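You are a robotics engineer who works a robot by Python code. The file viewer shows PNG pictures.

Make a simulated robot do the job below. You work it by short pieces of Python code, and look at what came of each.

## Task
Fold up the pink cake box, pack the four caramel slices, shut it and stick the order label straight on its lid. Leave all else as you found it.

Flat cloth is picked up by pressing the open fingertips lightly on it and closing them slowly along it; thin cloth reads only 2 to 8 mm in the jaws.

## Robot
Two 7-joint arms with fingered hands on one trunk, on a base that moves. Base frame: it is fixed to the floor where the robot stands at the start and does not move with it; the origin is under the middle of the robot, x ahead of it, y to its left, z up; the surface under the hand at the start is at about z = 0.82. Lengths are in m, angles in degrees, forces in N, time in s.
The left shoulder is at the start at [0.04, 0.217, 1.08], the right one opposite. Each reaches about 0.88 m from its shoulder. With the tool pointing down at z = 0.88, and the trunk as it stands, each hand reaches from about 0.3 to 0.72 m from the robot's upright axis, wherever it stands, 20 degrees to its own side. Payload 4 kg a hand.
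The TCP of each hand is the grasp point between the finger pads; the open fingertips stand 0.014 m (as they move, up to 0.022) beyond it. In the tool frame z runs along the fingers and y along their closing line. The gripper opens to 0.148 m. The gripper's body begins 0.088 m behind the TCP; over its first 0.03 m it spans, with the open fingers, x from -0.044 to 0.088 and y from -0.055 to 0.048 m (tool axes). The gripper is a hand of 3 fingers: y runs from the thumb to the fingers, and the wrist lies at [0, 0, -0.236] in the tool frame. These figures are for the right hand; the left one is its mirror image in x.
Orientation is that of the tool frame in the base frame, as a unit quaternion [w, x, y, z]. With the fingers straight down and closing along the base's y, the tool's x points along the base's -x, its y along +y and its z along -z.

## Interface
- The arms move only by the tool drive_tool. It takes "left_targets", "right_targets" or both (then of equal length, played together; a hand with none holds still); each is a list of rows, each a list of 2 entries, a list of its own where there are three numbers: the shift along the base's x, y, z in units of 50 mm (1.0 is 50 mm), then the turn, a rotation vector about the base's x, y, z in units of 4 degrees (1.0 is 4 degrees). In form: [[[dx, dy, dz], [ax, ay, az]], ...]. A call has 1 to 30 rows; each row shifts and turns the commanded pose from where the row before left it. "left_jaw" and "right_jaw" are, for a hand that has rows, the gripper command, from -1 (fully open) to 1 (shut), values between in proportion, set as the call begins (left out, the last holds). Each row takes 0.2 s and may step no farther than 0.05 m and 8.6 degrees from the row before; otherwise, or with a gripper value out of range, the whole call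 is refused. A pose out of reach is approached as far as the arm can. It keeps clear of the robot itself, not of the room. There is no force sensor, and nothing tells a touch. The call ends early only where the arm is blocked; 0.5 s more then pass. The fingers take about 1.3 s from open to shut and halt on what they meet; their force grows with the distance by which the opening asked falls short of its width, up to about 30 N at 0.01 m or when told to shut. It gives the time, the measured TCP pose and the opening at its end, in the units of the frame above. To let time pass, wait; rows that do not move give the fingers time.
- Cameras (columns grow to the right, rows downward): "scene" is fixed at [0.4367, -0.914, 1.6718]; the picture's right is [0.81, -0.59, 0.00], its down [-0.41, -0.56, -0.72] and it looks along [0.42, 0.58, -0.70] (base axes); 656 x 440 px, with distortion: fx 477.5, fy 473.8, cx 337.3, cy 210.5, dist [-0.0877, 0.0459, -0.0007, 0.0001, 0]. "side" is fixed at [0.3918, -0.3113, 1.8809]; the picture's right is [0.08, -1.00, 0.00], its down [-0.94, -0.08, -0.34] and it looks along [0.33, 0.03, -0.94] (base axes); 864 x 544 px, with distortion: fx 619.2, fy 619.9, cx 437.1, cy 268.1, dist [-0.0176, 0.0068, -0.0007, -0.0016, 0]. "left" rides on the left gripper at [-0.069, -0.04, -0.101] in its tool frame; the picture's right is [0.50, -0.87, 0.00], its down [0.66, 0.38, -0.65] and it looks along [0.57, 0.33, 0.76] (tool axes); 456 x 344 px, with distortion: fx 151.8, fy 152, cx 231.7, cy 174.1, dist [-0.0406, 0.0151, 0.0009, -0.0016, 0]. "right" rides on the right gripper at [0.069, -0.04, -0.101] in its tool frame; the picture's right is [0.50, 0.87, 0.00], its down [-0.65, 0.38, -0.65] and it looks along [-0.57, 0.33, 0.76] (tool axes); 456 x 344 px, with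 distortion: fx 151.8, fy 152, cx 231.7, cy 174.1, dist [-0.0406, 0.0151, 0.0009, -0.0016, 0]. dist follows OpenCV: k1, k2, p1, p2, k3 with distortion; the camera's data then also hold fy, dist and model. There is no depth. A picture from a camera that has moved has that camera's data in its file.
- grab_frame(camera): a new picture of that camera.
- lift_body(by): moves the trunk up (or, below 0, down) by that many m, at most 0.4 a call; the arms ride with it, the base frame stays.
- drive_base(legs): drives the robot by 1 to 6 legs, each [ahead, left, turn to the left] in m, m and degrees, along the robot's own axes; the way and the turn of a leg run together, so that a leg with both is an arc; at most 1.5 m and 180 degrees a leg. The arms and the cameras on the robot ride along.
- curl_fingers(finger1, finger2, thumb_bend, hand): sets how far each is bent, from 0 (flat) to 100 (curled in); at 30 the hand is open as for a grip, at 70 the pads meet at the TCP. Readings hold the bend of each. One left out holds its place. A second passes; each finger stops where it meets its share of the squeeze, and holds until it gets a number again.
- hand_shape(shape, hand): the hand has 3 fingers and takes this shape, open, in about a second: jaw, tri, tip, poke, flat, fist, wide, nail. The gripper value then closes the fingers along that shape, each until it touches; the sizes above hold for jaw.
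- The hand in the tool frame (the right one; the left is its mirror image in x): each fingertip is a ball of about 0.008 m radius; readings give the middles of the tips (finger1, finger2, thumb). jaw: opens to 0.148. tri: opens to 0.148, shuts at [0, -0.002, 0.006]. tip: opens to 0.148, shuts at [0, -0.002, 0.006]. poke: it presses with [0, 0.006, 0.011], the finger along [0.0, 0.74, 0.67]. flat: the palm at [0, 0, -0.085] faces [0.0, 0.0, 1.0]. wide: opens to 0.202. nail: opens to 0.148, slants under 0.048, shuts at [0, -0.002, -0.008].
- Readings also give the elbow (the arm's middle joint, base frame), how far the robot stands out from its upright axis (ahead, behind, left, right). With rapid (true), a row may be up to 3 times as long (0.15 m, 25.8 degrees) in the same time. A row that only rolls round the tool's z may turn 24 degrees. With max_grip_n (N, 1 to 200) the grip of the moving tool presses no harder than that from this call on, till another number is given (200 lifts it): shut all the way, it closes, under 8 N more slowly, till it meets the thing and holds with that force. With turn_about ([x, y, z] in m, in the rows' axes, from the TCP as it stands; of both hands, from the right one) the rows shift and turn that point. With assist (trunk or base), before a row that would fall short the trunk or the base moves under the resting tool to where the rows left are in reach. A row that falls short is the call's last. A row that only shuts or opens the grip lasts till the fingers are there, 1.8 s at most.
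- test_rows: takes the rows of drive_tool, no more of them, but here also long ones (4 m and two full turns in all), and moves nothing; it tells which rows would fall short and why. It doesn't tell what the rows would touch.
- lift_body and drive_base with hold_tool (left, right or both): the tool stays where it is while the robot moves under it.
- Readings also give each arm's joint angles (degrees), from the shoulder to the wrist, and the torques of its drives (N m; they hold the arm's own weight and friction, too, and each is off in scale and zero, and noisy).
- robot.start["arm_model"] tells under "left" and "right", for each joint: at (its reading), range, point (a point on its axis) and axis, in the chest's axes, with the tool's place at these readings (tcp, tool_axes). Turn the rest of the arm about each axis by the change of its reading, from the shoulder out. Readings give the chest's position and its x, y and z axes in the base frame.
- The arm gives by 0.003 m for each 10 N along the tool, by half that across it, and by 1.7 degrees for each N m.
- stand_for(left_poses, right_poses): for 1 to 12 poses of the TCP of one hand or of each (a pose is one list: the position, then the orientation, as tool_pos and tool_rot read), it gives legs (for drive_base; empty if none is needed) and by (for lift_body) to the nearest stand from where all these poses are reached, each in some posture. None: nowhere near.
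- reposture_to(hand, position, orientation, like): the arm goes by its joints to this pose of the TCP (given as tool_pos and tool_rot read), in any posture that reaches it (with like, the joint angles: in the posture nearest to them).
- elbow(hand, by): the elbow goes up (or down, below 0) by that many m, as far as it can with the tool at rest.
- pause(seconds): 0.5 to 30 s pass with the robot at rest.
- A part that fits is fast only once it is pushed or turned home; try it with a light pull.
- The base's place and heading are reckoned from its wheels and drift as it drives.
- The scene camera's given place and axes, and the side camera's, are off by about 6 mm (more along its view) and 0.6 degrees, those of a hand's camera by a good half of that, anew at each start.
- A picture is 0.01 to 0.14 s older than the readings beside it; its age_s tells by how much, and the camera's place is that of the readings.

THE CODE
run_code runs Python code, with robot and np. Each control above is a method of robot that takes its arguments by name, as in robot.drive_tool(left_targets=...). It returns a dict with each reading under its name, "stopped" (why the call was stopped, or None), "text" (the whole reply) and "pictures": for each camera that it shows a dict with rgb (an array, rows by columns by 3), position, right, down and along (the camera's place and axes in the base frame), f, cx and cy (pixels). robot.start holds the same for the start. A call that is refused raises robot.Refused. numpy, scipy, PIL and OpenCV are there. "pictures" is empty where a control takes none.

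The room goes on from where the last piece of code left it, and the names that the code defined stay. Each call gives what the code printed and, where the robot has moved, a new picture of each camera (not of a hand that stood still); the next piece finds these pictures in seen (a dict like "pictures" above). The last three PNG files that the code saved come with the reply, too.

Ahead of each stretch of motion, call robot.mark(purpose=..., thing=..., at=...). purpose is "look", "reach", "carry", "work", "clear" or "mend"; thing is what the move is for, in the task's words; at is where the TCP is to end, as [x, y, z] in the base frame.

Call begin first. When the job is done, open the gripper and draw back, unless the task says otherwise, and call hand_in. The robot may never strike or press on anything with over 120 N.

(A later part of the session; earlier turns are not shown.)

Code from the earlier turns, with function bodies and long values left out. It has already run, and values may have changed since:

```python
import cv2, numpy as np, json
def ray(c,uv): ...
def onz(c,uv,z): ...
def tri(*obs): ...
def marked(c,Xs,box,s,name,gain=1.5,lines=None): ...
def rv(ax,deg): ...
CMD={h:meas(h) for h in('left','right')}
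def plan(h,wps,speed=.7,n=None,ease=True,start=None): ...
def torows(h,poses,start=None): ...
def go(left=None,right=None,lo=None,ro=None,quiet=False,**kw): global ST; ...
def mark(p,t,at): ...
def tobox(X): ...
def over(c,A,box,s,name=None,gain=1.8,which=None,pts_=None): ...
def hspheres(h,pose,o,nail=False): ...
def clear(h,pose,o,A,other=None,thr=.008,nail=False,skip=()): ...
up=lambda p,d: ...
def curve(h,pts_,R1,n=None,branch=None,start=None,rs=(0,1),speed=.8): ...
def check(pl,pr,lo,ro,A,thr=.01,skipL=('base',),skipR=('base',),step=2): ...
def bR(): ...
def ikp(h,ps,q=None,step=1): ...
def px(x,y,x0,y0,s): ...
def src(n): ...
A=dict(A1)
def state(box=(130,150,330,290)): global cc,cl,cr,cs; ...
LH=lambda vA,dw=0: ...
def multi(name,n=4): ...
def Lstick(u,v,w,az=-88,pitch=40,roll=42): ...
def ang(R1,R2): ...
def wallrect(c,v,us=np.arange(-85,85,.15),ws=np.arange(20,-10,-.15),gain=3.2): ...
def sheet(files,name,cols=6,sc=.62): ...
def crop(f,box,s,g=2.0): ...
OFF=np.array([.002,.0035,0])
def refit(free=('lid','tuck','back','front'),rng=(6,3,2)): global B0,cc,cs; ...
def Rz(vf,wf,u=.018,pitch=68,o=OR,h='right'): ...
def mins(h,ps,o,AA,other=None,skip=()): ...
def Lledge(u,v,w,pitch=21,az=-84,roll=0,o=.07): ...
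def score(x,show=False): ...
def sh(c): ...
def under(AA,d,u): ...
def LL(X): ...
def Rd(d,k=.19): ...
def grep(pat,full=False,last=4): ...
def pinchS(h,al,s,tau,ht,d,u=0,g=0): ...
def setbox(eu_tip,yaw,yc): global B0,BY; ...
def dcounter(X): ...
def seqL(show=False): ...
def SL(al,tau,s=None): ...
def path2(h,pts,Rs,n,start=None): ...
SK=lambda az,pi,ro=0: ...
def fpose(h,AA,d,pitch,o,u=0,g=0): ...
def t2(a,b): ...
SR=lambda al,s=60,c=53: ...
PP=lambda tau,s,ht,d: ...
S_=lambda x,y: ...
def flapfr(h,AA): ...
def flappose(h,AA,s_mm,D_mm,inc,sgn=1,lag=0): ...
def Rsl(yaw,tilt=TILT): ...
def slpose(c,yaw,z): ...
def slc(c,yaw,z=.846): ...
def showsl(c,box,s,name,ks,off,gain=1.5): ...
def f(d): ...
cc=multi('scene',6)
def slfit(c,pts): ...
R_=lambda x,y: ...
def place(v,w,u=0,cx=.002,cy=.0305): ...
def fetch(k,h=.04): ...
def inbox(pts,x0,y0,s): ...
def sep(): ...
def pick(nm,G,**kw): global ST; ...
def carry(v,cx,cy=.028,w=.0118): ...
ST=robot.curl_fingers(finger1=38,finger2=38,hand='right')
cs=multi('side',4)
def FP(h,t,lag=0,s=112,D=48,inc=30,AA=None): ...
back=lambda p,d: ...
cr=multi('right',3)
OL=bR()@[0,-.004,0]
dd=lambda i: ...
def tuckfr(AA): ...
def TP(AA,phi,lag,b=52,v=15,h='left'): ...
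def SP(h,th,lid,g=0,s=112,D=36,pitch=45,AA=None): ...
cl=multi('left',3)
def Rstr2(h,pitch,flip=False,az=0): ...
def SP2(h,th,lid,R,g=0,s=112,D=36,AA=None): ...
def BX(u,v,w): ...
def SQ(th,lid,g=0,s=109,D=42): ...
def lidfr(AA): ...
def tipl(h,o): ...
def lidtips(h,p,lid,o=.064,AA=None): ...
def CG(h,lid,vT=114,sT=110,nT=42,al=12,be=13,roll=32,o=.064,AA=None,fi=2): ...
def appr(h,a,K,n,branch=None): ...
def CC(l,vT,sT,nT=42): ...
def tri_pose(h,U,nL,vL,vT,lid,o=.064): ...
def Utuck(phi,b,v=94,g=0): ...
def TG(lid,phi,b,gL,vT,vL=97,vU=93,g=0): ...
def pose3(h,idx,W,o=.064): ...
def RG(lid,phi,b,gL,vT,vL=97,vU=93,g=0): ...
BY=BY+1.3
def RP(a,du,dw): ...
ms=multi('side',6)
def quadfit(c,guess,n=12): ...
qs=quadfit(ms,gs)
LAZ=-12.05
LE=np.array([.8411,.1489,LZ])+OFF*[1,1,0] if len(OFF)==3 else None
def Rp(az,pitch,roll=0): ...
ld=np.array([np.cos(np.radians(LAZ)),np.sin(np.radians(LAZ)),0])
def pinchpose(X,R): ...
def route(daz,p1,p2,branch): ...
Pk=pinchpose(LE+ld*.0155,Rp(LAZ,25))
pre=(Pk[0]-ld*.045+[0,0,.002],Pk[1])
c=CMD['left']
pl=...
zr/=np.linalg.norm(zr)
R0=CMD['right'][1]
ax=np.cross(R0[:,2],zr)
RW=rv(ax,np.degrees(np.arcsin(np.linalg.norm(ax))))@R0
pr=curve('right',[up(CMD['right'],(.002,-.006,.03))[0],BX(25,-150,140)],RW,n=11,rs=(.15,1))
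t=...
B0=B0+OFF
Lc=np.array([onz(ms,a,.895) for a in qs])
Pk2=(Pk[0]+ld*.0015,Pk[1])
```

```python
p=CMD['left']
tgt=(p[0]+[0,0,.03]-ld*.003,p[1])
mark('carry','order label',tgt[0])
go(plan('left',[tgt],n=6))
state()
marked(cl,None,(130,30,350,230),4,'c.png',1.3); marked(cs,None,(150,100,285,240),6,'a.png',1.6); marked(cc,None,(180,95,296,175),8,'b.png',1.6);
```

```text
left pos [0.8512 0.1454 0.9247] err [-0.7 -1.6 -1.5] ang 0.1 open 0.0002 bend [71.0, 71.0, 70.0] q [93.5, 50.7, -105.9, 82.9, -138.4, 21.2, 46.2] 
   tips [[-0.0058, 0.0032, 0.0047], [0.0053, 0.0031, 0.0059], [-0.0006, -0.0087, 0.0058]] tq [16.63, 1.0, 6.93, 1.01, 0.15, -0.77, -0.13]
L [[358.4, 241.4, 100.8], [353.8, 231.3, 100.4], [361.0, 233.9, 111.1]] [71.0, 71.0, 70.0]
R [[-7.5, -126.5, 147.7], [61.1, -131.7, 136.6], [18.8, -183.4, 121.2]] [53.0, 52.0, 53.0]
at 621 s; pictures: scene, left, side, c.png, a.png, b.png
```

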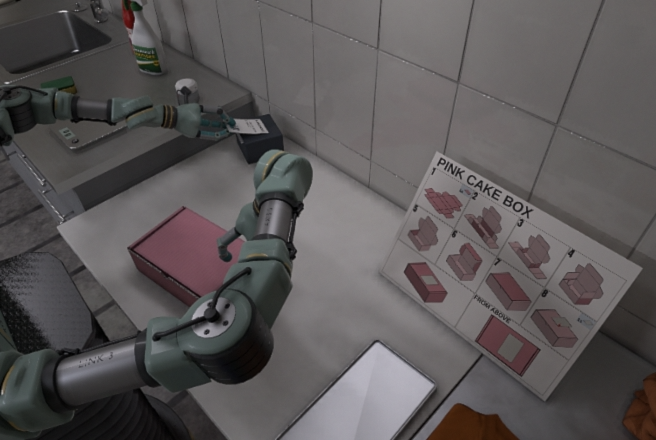

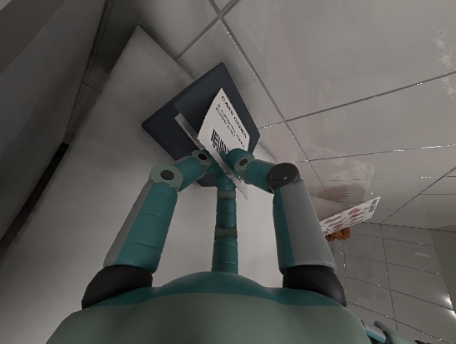

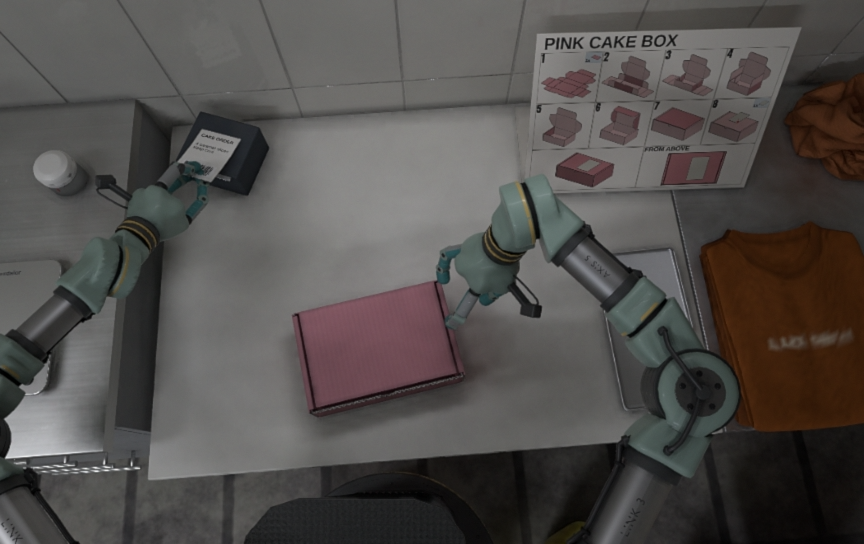

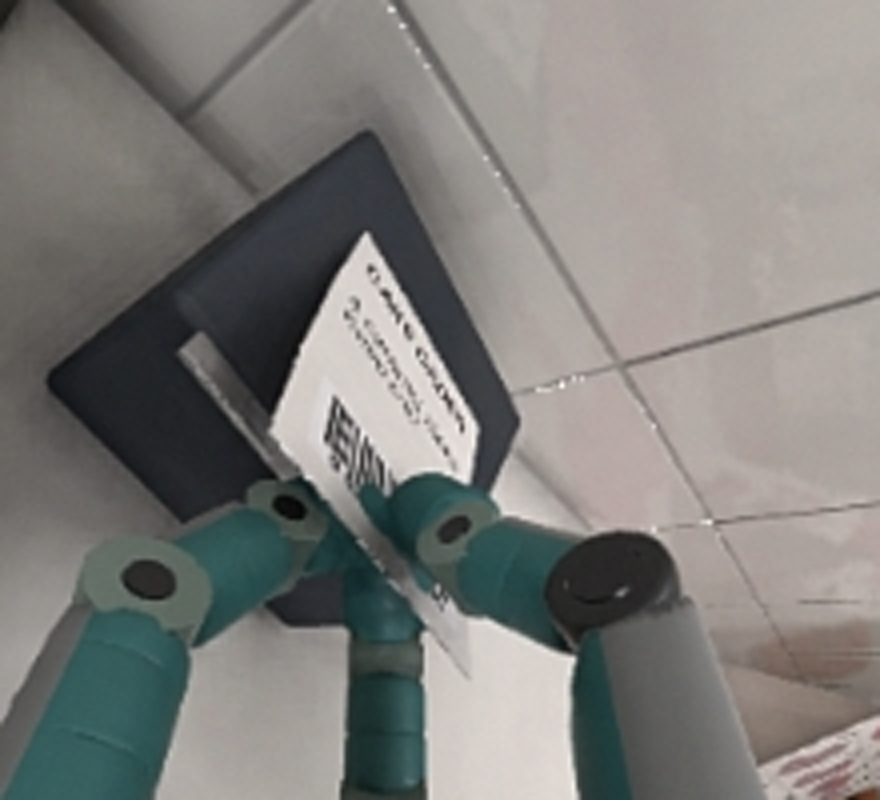

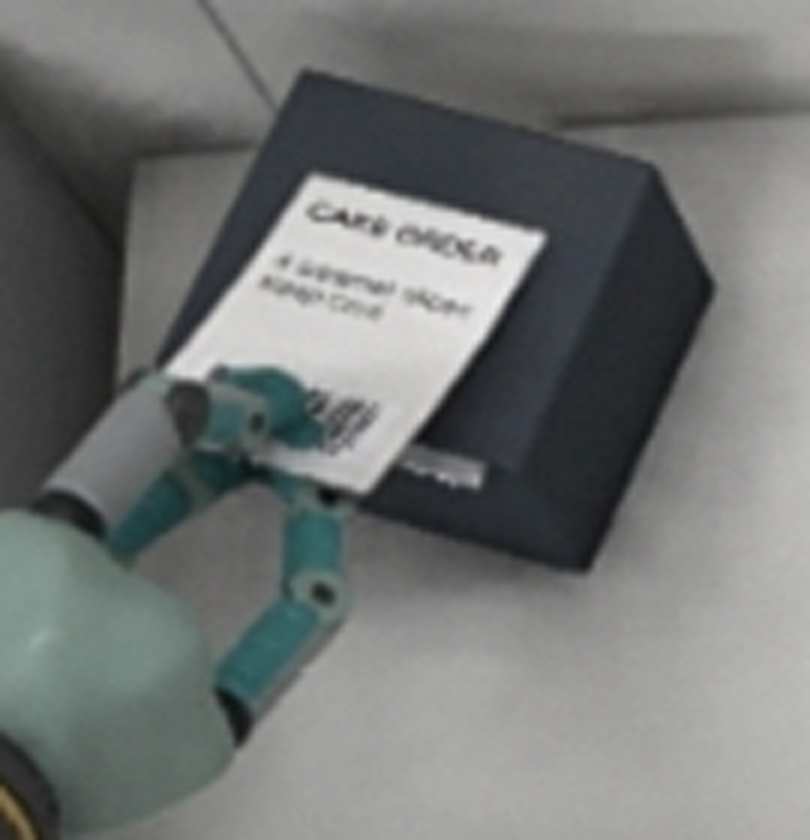

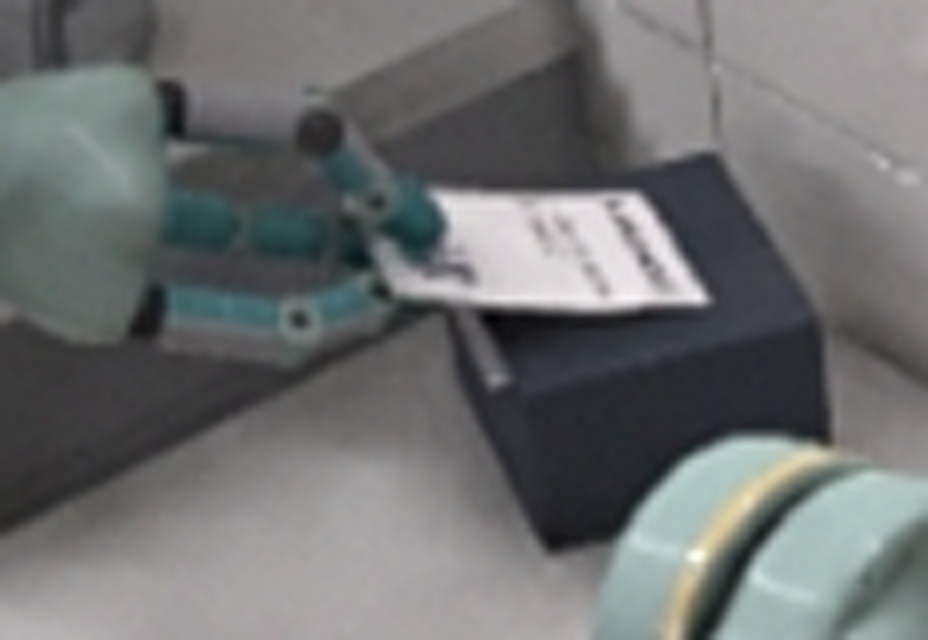

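```python
p=CMD['left']
HV=pinchpose(BX(-24,-19.5,195),Rp(BY,30))
pl=curve('left',[p[0]+[0,0,.05]-ld*.012,np.array([.76,.04,1.02]),np.array([.64,-.13,1.025]),HV[0]],HV[1],rs=(.15,1),speed=.7)
print(len(pl)); q=ikp('left',pl); print(q[::3],q[-1])
check([(p-OL,R) for p,R in pl],None,0,.064,A,thr=.02,step=1)
low=[pinchpose(BX(-26,-19.5,134),Rp(BY,31)),pinchpose(BX(-41,-19.5,97),Rp(BY,44))]
low+=[up(back(low[-1],.022),(-.008,0,0)),up(back(low[-1],.03),(-.005,.08,.06))]
t=robot.test_rows(left_targets=torows('left',pl+low))['text']; print(t); print(ikp('left',pl+low)[-4:])
```

```text
23
[(array([  96.,   50., -108.,   82., -134.,   20.,   44.]), np.float64(0.0)), (array([ 101.,   51., -110.,   85., -131.,   24.,   42.]), np.float64(0.0002)), (array([ 104.,   52., -107.,   98., -146.,   42.,   52.]), np.float64(0.0)), (array([ 109.,   47., -107.,  115., -160.,   68.,   63.]), np.float64(0.0)), (array([ 125.,   31., -123.,  126., -162.,   82.,   87.]), np.float64(0.009)), (array([ 129.,   14., -120.,  131., -159.,   98.,   98.]), np.float64(0.0)), (array([ 130.,    1., -115.,  129., -151.,  108.,  103.]), np.float64(0.0)), (array([ 131.,   -9., -110.,  125., -145.,  115.,  105.]), np.float64(0.0))] (array([ 131.,  -11., -109.,  123., -144.,  117.,  106.]), np.float64(0.0))
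every row is in reach
left fingertips at the last pose, as now bent (base frame): [[0.501, -0.155, 0.994], [0.505, -0.165, 0.993], [0.511, -0.158, 1.002]]
[(array([ 125.,  -15., -115.,  124., -149.,  117.,  113.]), np.float64(0.0001)), (array([ 118.,  -10., -111.,  122., -144.,  112.,  109.]), np.float64(0.0)), (array([ 120.,  -12., -107.,  124., -141.,  115.,  110.]), np.float64(0.0)), (array([ 128.,    2., -100.,  138., -135.,  117.,  107.]), np.float64(0.0))]
at 621 s; pictures: scene, side
```

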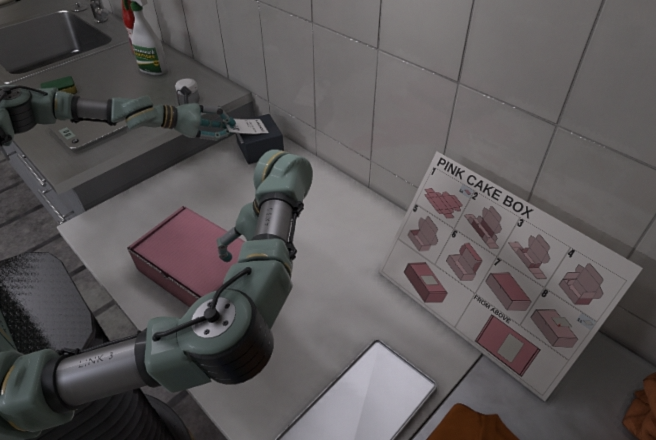

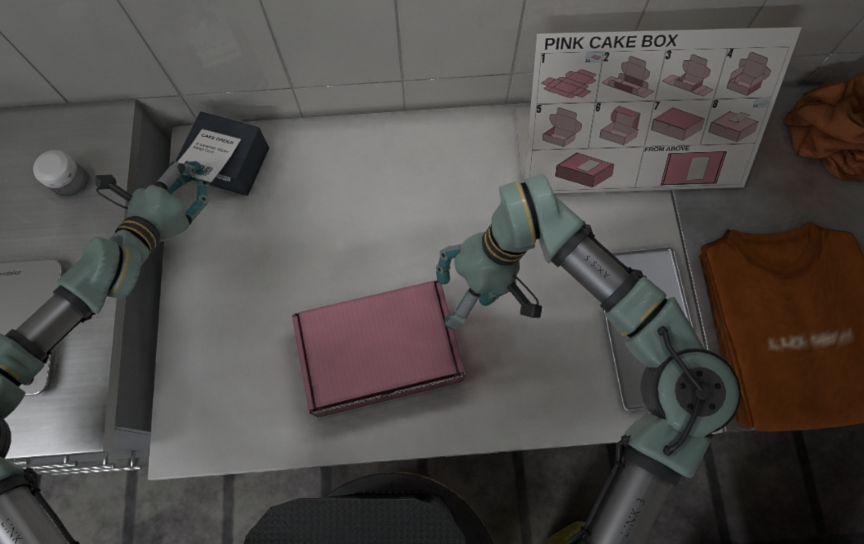

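```python
pl=path2('left',[p[0]+[0,0,.05]-ld*.012,np.array([.76,.04,1.02]),np.array([.64,-.13,1.025]),HV[0]],[Rp(LAZ,27),Rp(-9,35),Rp(6,35),HV[1]],23)
q=ikp('left',pl); print(min(x[0][4] for x in q),max(e for _,e in q))
t=robot.test_rows(left_targets=torows('left',pl))['text']; print(t)
if 'every row' in t:
    mark('carry','order label',HV[0]); go(pl)
state()
marked(cl,None,(130,30,350,250),4,'c.png',1.3); marked(cs,None,(280,260,480,440),5,'a.png',1.5); marked(cc,None,(110,170,280,320),6,'b.png',1.6);
```

```text
-152.0 0.0001
every row is in reach
left fingertips at the last pose, as now bent (base frame): [[0.568, -0.217, 1.01], [0.572, -0.227, 1.009], [0.576, -0.221, 1.02]]
left pos [ 0.5675 -0.2232  1.0133] err [-0.9 -1.  -2. ] ang 0.4 open 0.0002 bend [71.0, 71.0, 70.0] q [130.2, -10.7, -107.5, 124.0, -145.8, 120.4, 103.6] 
   tips [[-0.0058, 0.0032, 0.0047], [0.0053, 0.0031, 0.0059], [-0.0006, -0.0087, 0.0058]] tq [10.46, 5.84, 3.66, -0.44, -0.18, 0.08, 0.0]
L [[-28.9, -18.3, 189.2], [-27.8, -29.4, 188.6], [-22.0, -23.6, 198.9]] [71.0, 71.0, 70.0]
R [[-8.9, -128.7, 147.4], [59.8, -133.7, 136.6], [17.7, -185.5, 121.0]] [53.0, 52.0, 53.0]
at 627 s; pictures: scene, left, side, c.png, a.png, b.png
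```

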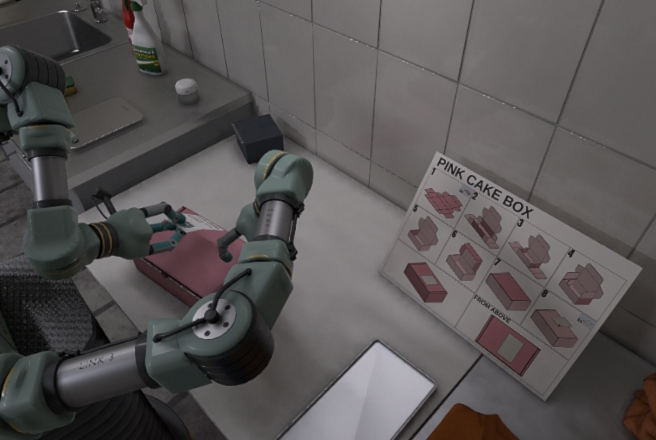

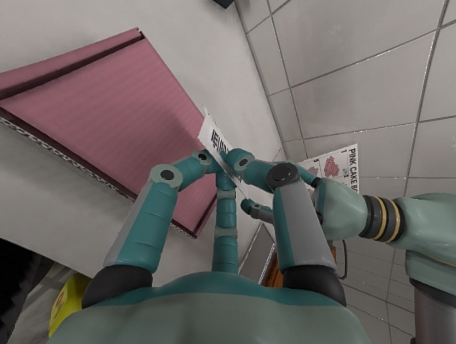

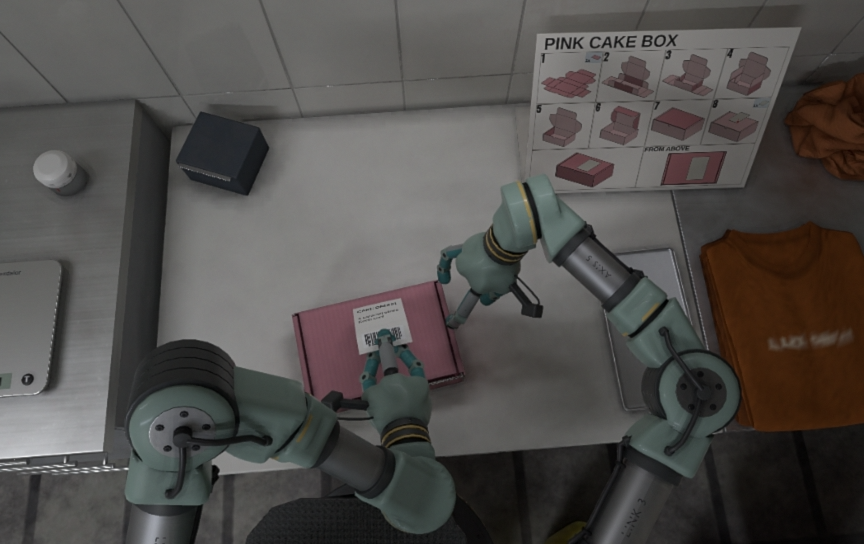

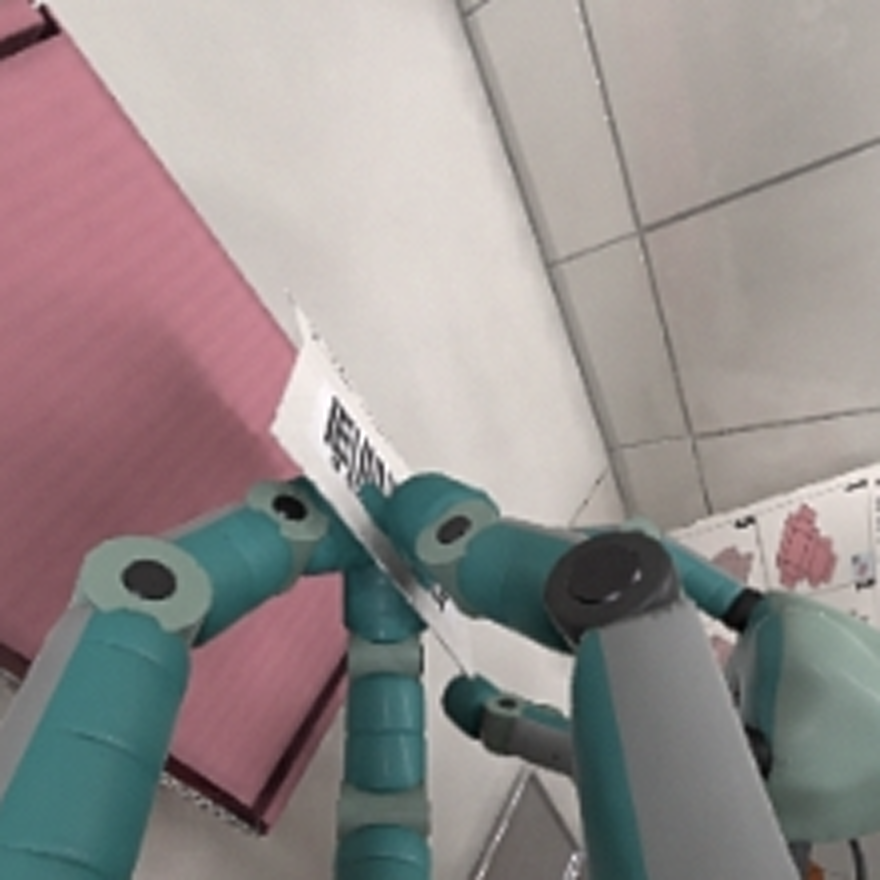

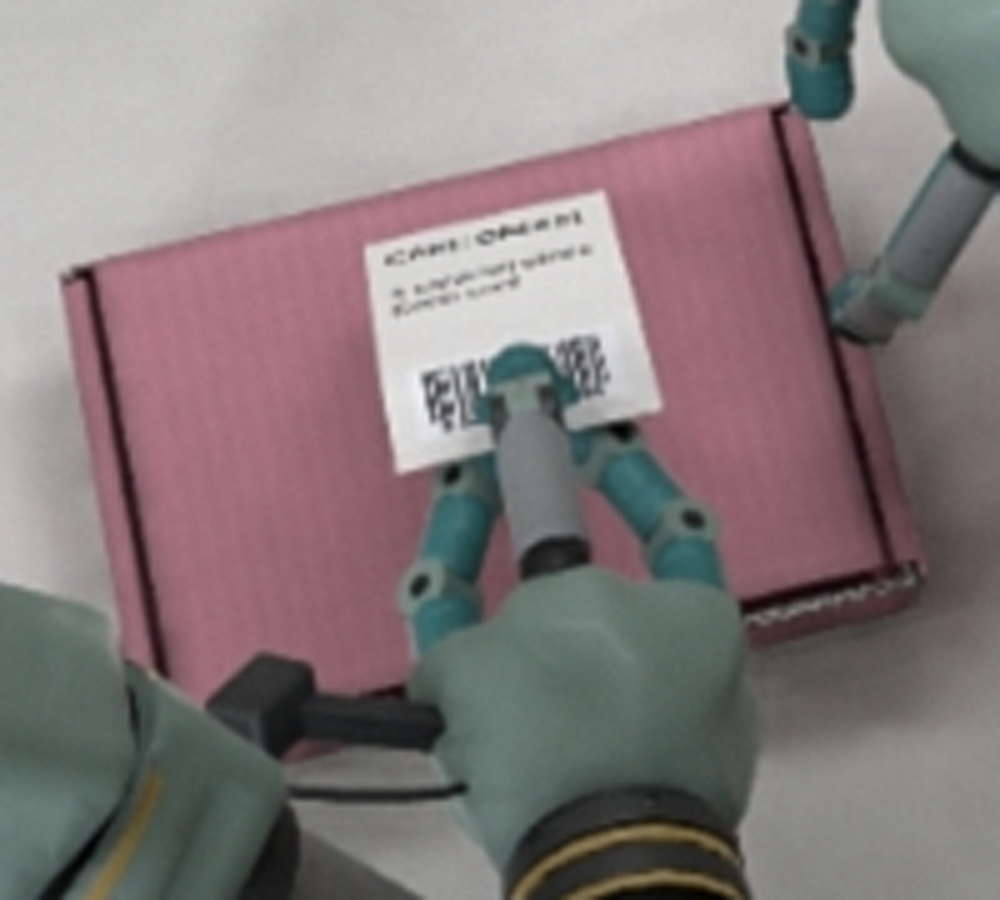

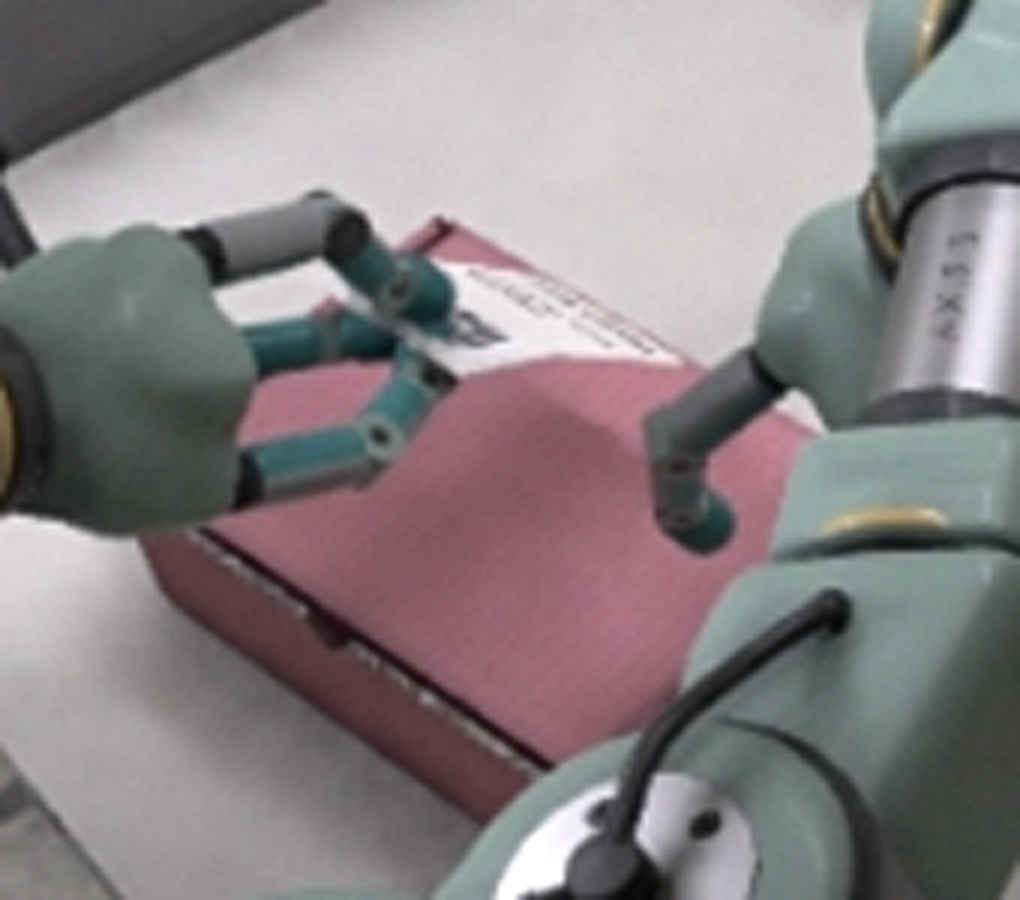

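```python
ms=multi('side',6); mc=multi('scene',6)
gs=[px(x,y,280,260,5) for x,y in((364,245),(603,190),(662,410),(396,474))]
from scipy.ndimage import map_coordinates
def edgefit(c,a,b,mode,tr=(.1,.9),n=30,w=2.5,ch=None):
    g=c['rgb'].astype(float); g=g.mean(2) if ch is None else g@np.array(ch,float)
    a,b=np.array(a,float),np.array(b,float); d=(b-a)/np.linalg.norm(b-a); nn=np.array([d[1],-d[0]]); P=[]
    for t in np.linspace(*tr,n):
        p=a+t*(b-a); ts=np.linspace(-w,w,51); q=p+ts[:,None]*nn; v=map_coordinates(g,[q[:,1],q[:,0]],order=3)
        dv=np.abs(np.gradient(v))**3 if mode=='edge' else np.clip(np.minimum(v[0],v[-1])-v,0,None)**2+1e-9
        P.append(p+nn*(ts@dv)/dv.sum())
    return np.array(P)
def line3(c,P,z):
    X=np.array([onz(c,p,z) for p in P]); m=X.mean(0); d=np.linalg.svd(X[:,:2]-m[:2])[2][0]; res=(X[:,:2]-m[:2])@[-d[1],d[0]]
    return (np.degrees(np.arctan2(d[1],d[0]))+45)%90-45,(tobox(m+OFF)*1000).round(1),res.std().round(4)
P5=lambda x,y:px(x,y,280,260,5)
print('left slit',line3(ms,edgefit(ms,P5(86,275),P5(160,660),'dark'),.898))
print('right slit',line3(ms,edgefit(ms,P5(778,115),P5(886,562),'dark'),.898))
print('hinge',line3(ms,edgefit(ms,P5(95,265),P5(770,106),'edge',ch=(1,-1,0)),.898))
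FR=tri((ms,gs[1]),(mc,px(699,367,110,170,6))); NR=tri((ms,gs[2]),(mc,px(457,379,110,170,6))); NL=tri((ms,gs[3]),(mc,px(328,300,110,170,6)))
for n,X in(('FR',FR),('NR',NR),('NL',NL)): print(n,(tobox(X[0]+OFF)*1000).round(1),np.round(X[1],4))
zf=FR[0][2]
print('far edge',line3(ms,edgefit(ms,gs[0],gs[1],'edge',ch=(0,1,0)),zf), (tobox(onz(ms,gs[0],zf)+OFF)*1000).round(1))
zn=(NR[0][2]+NL[0][2])/2
print('near',[(tobox(onz(ms,g,zn)+OFF)*1000).round(1) for g in gs[2:]])
o,d=ray(mc,px(548,358,110,170,6)); 
t=(-0.0575-tobox(o+OFF)[1])/(d@bR()[:,1]); print('kink',(tobox(o+t*d+OFF)*1000).round(1))
print(BY)
```

```text
left slit (np.float64(18.890788602778997), array([ 10.9, 111.7,  79. ]), np.float64(0.0001))
right slit (np.float64(18.583019181003664), array([  -0. , -116.8,   79. ]), np.float64(0.0004))
hinge (np.float64(18.648075484076912), array([80.5, -1.8, 79. ]), np.float64(0.0001))
FR [ 51.6 -55.4 126.3] [0.0005 0.0005]
NR [-37.7 -57.2 199.9] [0.0007 0.0007]
NL [-32.6  19.4 183.5] [0.0015 0.0015]
far edge (np.float64(18.44267518651158), array([ 50.6, -17.4, 126.3]), np.float64(0.0007)) [ 50.8  20.4 126.3]
near [array([-35.2, -57.5, 191.7]), array([-35.9,  19.1, 191.7])]
kink [ -5.6 -57.5 181.5]
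18.128980672723664
at 627 s; pictures: none, as the robot has not moved
```

```python
def LP(u,w,pitch,v=-23.5): return pinchpose(BX(u,v,w),Rp(BY,pitch))
w=[LP(-17,160,30),LP(-17,147,30),LP(-26,133,32),LP(-33,119,37),LP(-37.5,102,43)]
pl=path2('left',[x[0] for x in w],[x[1] for x in w],16)
zr=bR()@np.array([-.28,.27,-.92]); zr/=np.linalg.norm(zr)
R0=CMD['right'][1]; ax=np.cross(R0[:,2],zr); RS=rv(ax,np.degrees(np.arcsin(np.linalg.norm(ax))))@R0
pr=plan('right',[(BX(45,-118,128),RS)],n=10)
A.update(lid=91.5,tuck=88)
check([(p-OL,R) for p,R in pl],pr,0,0,A,thr=.012,step=1)
for u in(45,25,10,0):
    print(u,clear('right',(BX(u,-22,92),RS),0,A,((pl[-1][0]-OL,pl[-1][1]),0),.02))
t=robot.test_rows(left_targets=torows('left',pl),right_targets=torows('right',pr+[pr[-1]]*6))['text']; print(t)
if 'every row' in t:
    mark('carry','order label',pl[-1][0]); go(pl,pr,ro=0)
state()
marked(cl,None,(100,30,350,250),4,'c.png',1.3); marked(cs,None,(280,260,480,440),5,'a.png',1.5); marked(cc,None,(110,170,280,320),6,'b.png',1.6);
```

```text
15 L[ lid:f0d 11,f1d 11 ] R[  ]
45 back:f1m 13,f1d 15 | lid:f0d 2,f1m 9,f1d -2,f2m 6,f2d -3
25 lid:f0d 2,f1m 9,f1d -2,f2m 6,f2d -3 | hand:f0p 15,f0m 15,f0d 20
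10 lid:f0d 2,f1m 9,f1d -2,f2m 6,f2d -3 | hand:f0p 1,f0m 0,f0d 5,f2d 20
0 lid:f0d 2,f1m 9,f1d -2,f2m 6,f2d -3 | hand:f0p -7,f0m -9,f0d -4,f1d 18,f2m 16,f2d 12
every row is in reach
left fingertips at the last pose, as now bent (base frame): [[0.555, -0.225, 0.918], [0.559, -0.235, 0.917], [0.566, -0.228, 0.926]]
right fingertips at the last pose, as now bent (base frame): [[0.631, -0.278, 0.959], [0.695, -0.259, 0.938], [0.674, -0.326, 0.933]]
left pos [ 0.5555 -0.2314  0.9227] err [-1.7 -1.3 -0.9] ang 0.3 open 0.0002 bend [71.0, 71.0, 70.0] q [117.2, -10.1, -109.2, 122.7, -146.2, 116.2, 107.0] 
   tips [[-0.0058, 0.0032, 0.0047], [0.0053, 0.0031, 0.0059], [-0.0006, -0.0087, 0.0058]] tq [11.81, 4.52, 4.35, -0.14, 0.08, 0.13, -0.13]
right pos [ 0.6678 -0.288   0.949 ] err [-1.4  0.6  2. ] ang 0.2 open 0.0 bend [71.0, 70.0, 70.0] q [105.8, 21.5, -104.4, 65.5, -90.7, 117.0, 84.3] 
   tips [[0.0049, 0.0048, 0.0052], [-0.0054, 0.0046, 0.0067], [0.0003, -0.004, 0.0064]] tq [16.16, -0.98, 3.58, -0.67, 0.39, 0.17, 0.08]
L [[-44.0, -22.4, 98.2], [-43.1, -33.5, 97.4], [-35.1, -27.6, 106.1]] [71.0, 71.0, 70.0]
R [[38.2, -110.8, 127.8], [47.6, -110.9, 123.4], [41.3, -119.1, 123.2]] [71.0, 70.0, 70.0]
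at 632 s; pictures: scene, right, left, side, c.png, a.png, b.png
```

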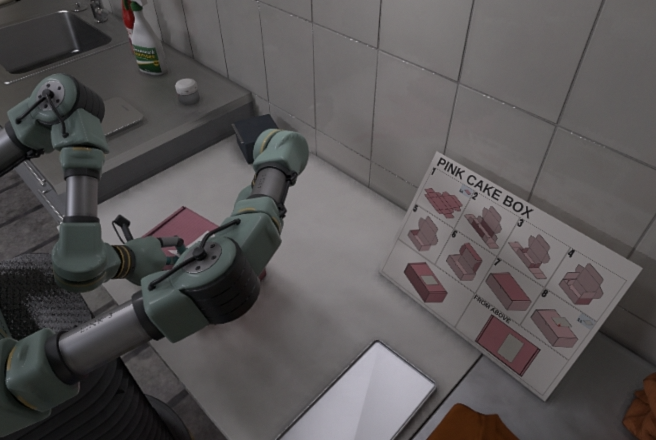

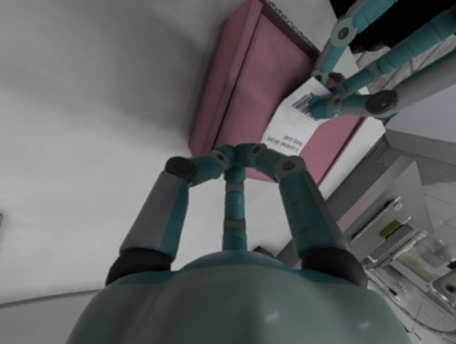

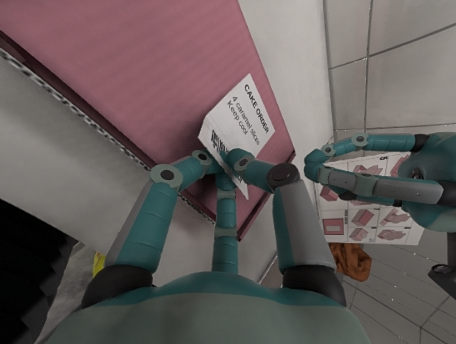

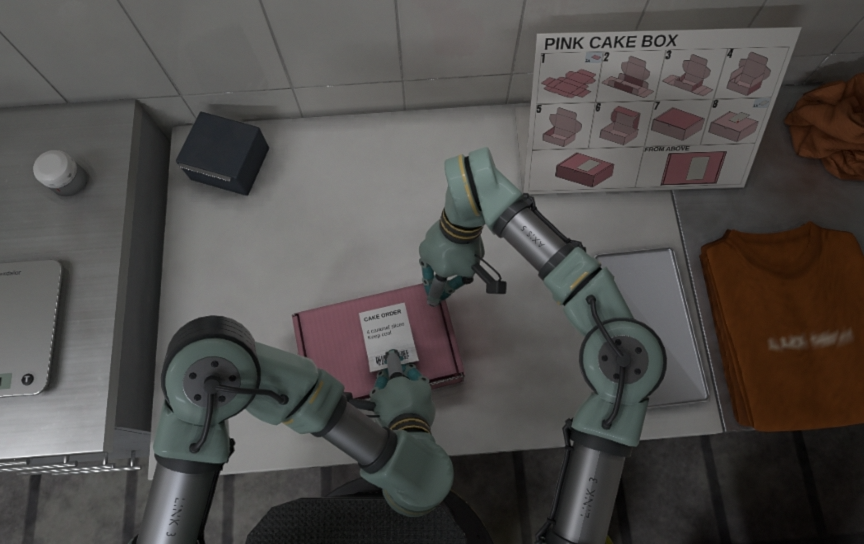

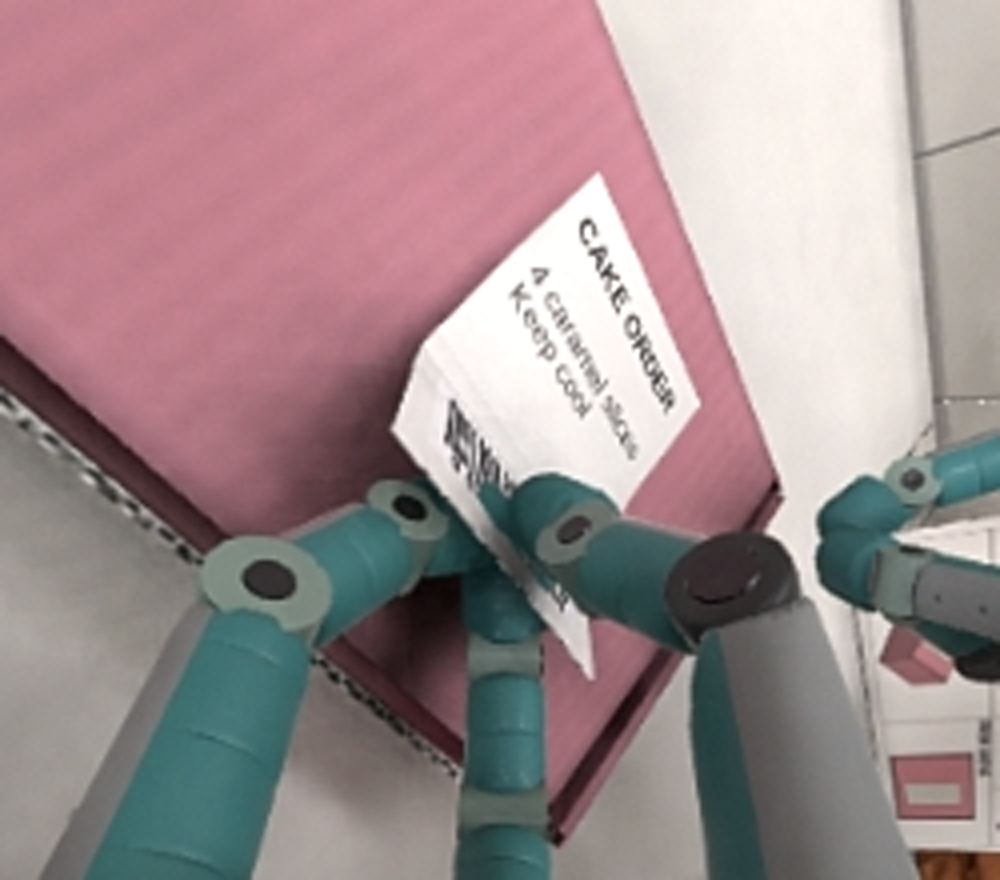

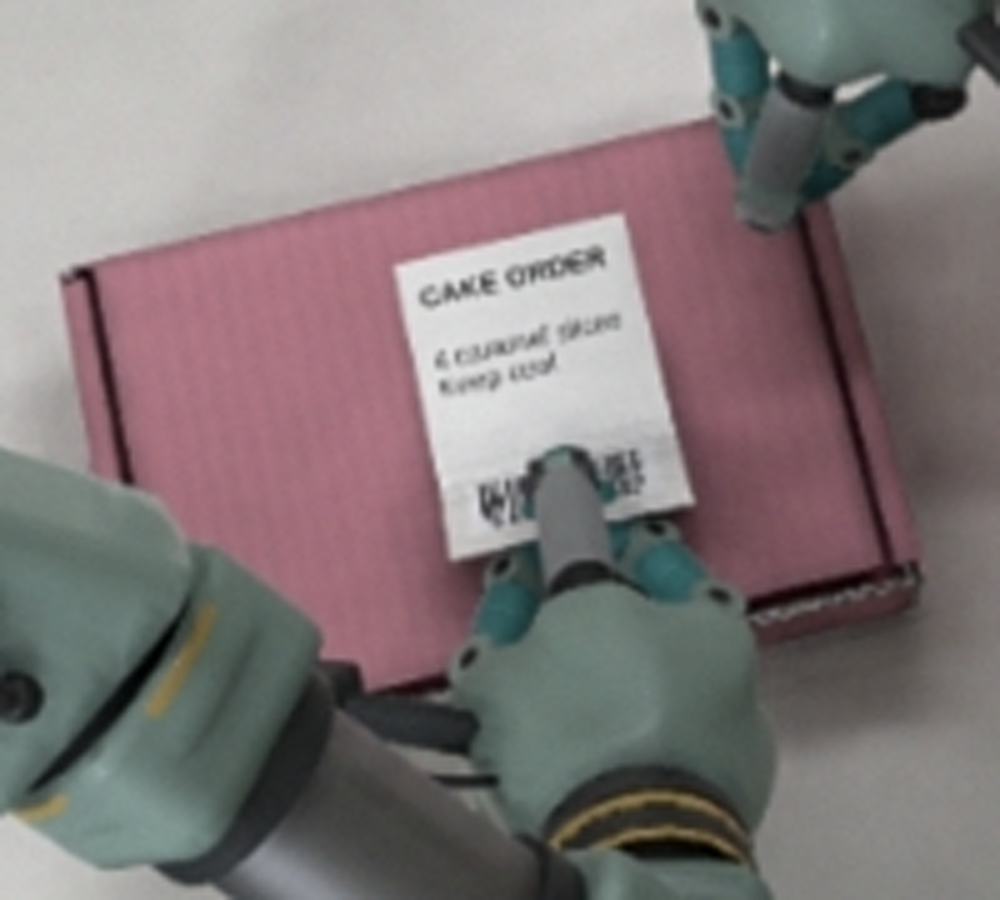

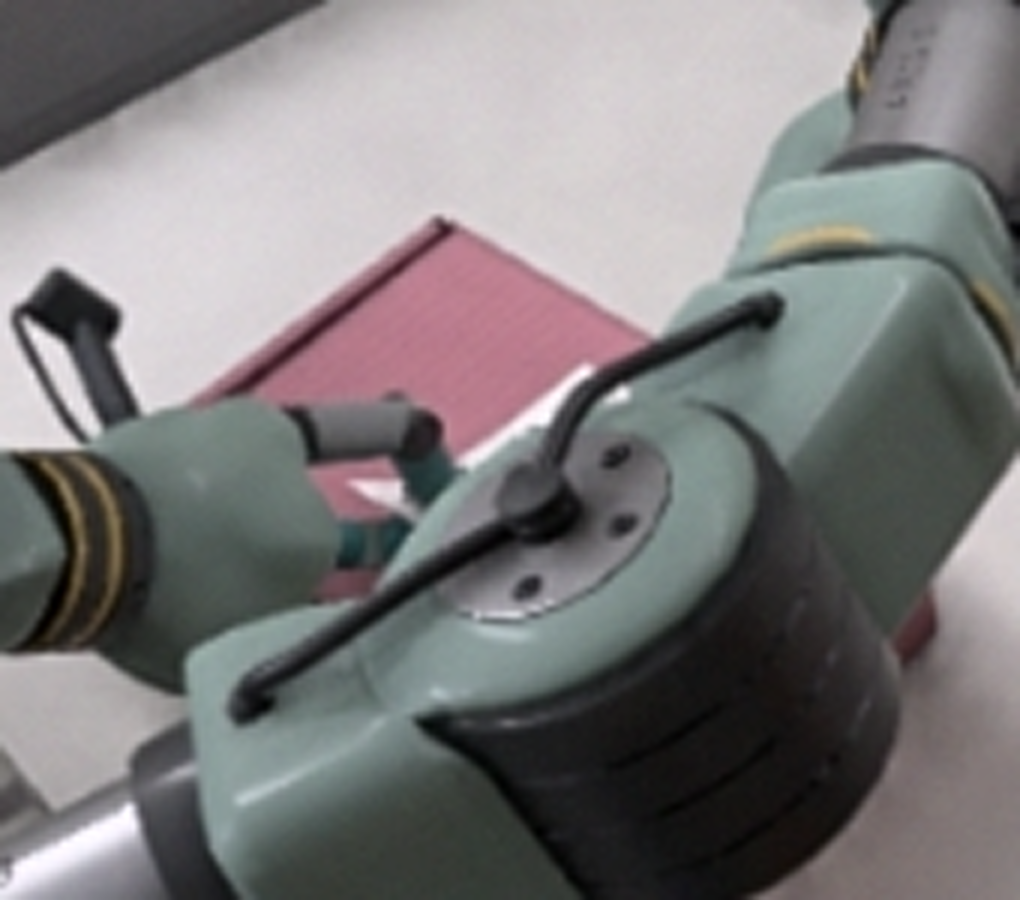

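```python
ms=multi('side',6)
gs=[P5(*g) for g in((395,266),(623,213),(695,503),(450,560))]
G=(0,1,0)
print('far edge',line3(ms,edgefit(ms,gs[0],gs[1],'edge',ch=G),.898))
print('left edge',line3(ms,edgefit(ms,gs[0],gs[3],'edge',ch=G,tr=(.05,.5)),.899))
print('right edge',line3(ms,edgefit(ms,gs[1],gs[2],'edge',ch=G,tr=(.05,.5)),.899))
print('hinge',line3(ms,edgefit(ms,P5(95,265),P5(770,106),'edge',ch=(1,-1,0),tr=(.05,.85)),.898))
print([(tobox(onz(ms,g,z)+OFF)*1000).round(1) for g,z in zip(gs,(.898,.898,.925,.925))])
marked(cr,None,(240,50,380,190),6,'a.png',1.6)
print(tri((ms,gs[0]),(cl,px(598,173,100,30,4))),onz(ms,gs[0],.898))
```

```text
far edge (np.float64(18.403781591814607), array([ 56.3, -22.3,  79. ]), np.float64(0.0002))
left edge (np.float64(18.690788750546716), array([27.9, 15.7, 80. ]), np.float64(0.0002))
right edge (np.float64(18.61470856211247), array([ 28.2, -60.3,  80. ]), np.float64(0.0001))
hinge (np.float64(18.614464189927872), array([80.4,  9.5, 79. ]), np.float64(0.0001))
[array([55.6, 15.5, 79. ]), array([ 56. , -60.3,  79. ]), array([-47.2, -61.8, 106. ]), array([-47.1,  15. , 106. ])]
(array([ 0.63509492, -0.16345764,  0.9003997 ]), [np.float64(0.0011151341464028571), np.float64(0.0011151341464028085)]) [ 0.63576344 -0.16196333  0.898     ]
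at 632 s; pictures: a.png
```

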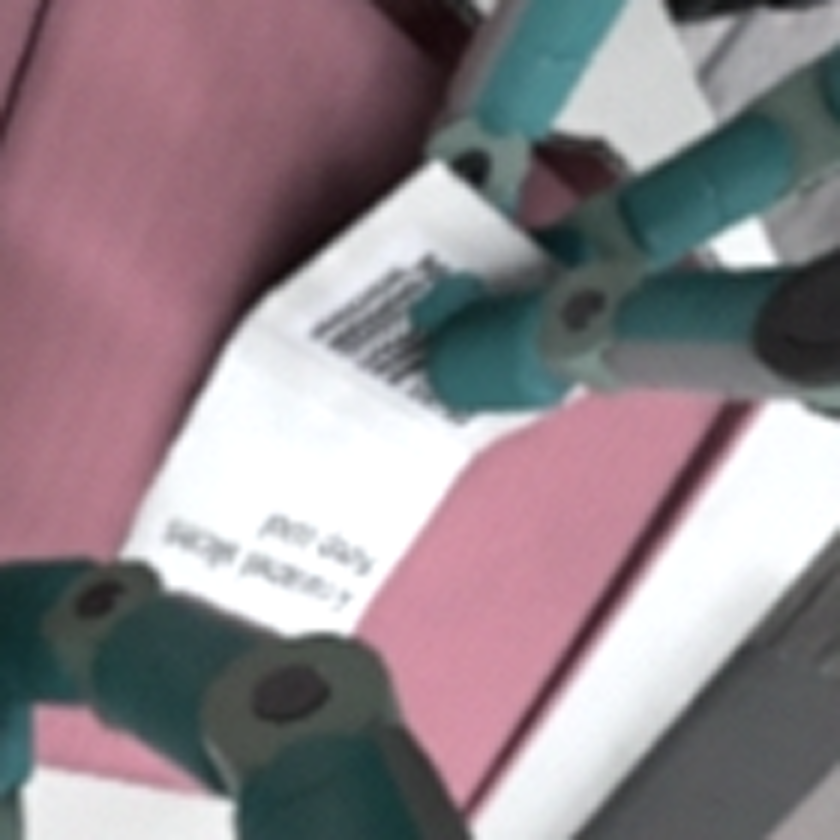

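```python
pr=curve('right',[BX(42,-50,116),BX(40,-23,103),BX(40,-22,90.5)],RS,n=9)
pr+=[pr[-1]]
mark('work','order label',pr[-1][0]); tq0=np.array(ST['right_joint torques'])
go(None,pr,max_grip_n=20)
state()
marked(cl,None,(100,30,350,250),4,'c.png',1.3); marked(cs,None,(280,260,480,440),5,'a.png',1.5);
```

```text
right pos [ 0.6353 -0.2007  0.9171] err [ 0.7 -1.8  7.6] ang 0.3 open 0.0 bend [71.0, 70.0, 70.0] q [100.9, 14.6, -99.3, 70.5, -90.0, 108.1, 100.4] 
   tips [[0.0063, 0.0042, 0.0046], [-0.0047, 0.0046, 0.0074], [0.0003, -0.004, 0.0064]] tq [12.12, -0.51, 2.2, 0.83, -0.02, -0.04, 0.11]
L [[-44.2, -22.7, 98.2], [-43.3, -33.8, 97.4], [-35.3, -27.9, 106.2]] [71.0, 71.0, 70.0]
R [[33.3, -18.4, 96.8], [43.1, -17.6, 91.0], [37.6, -26.0, 91.3]] [71.0, 70.0, 70.0]
at 634 s; pictures: scene, right, side, c.png, a.png
```

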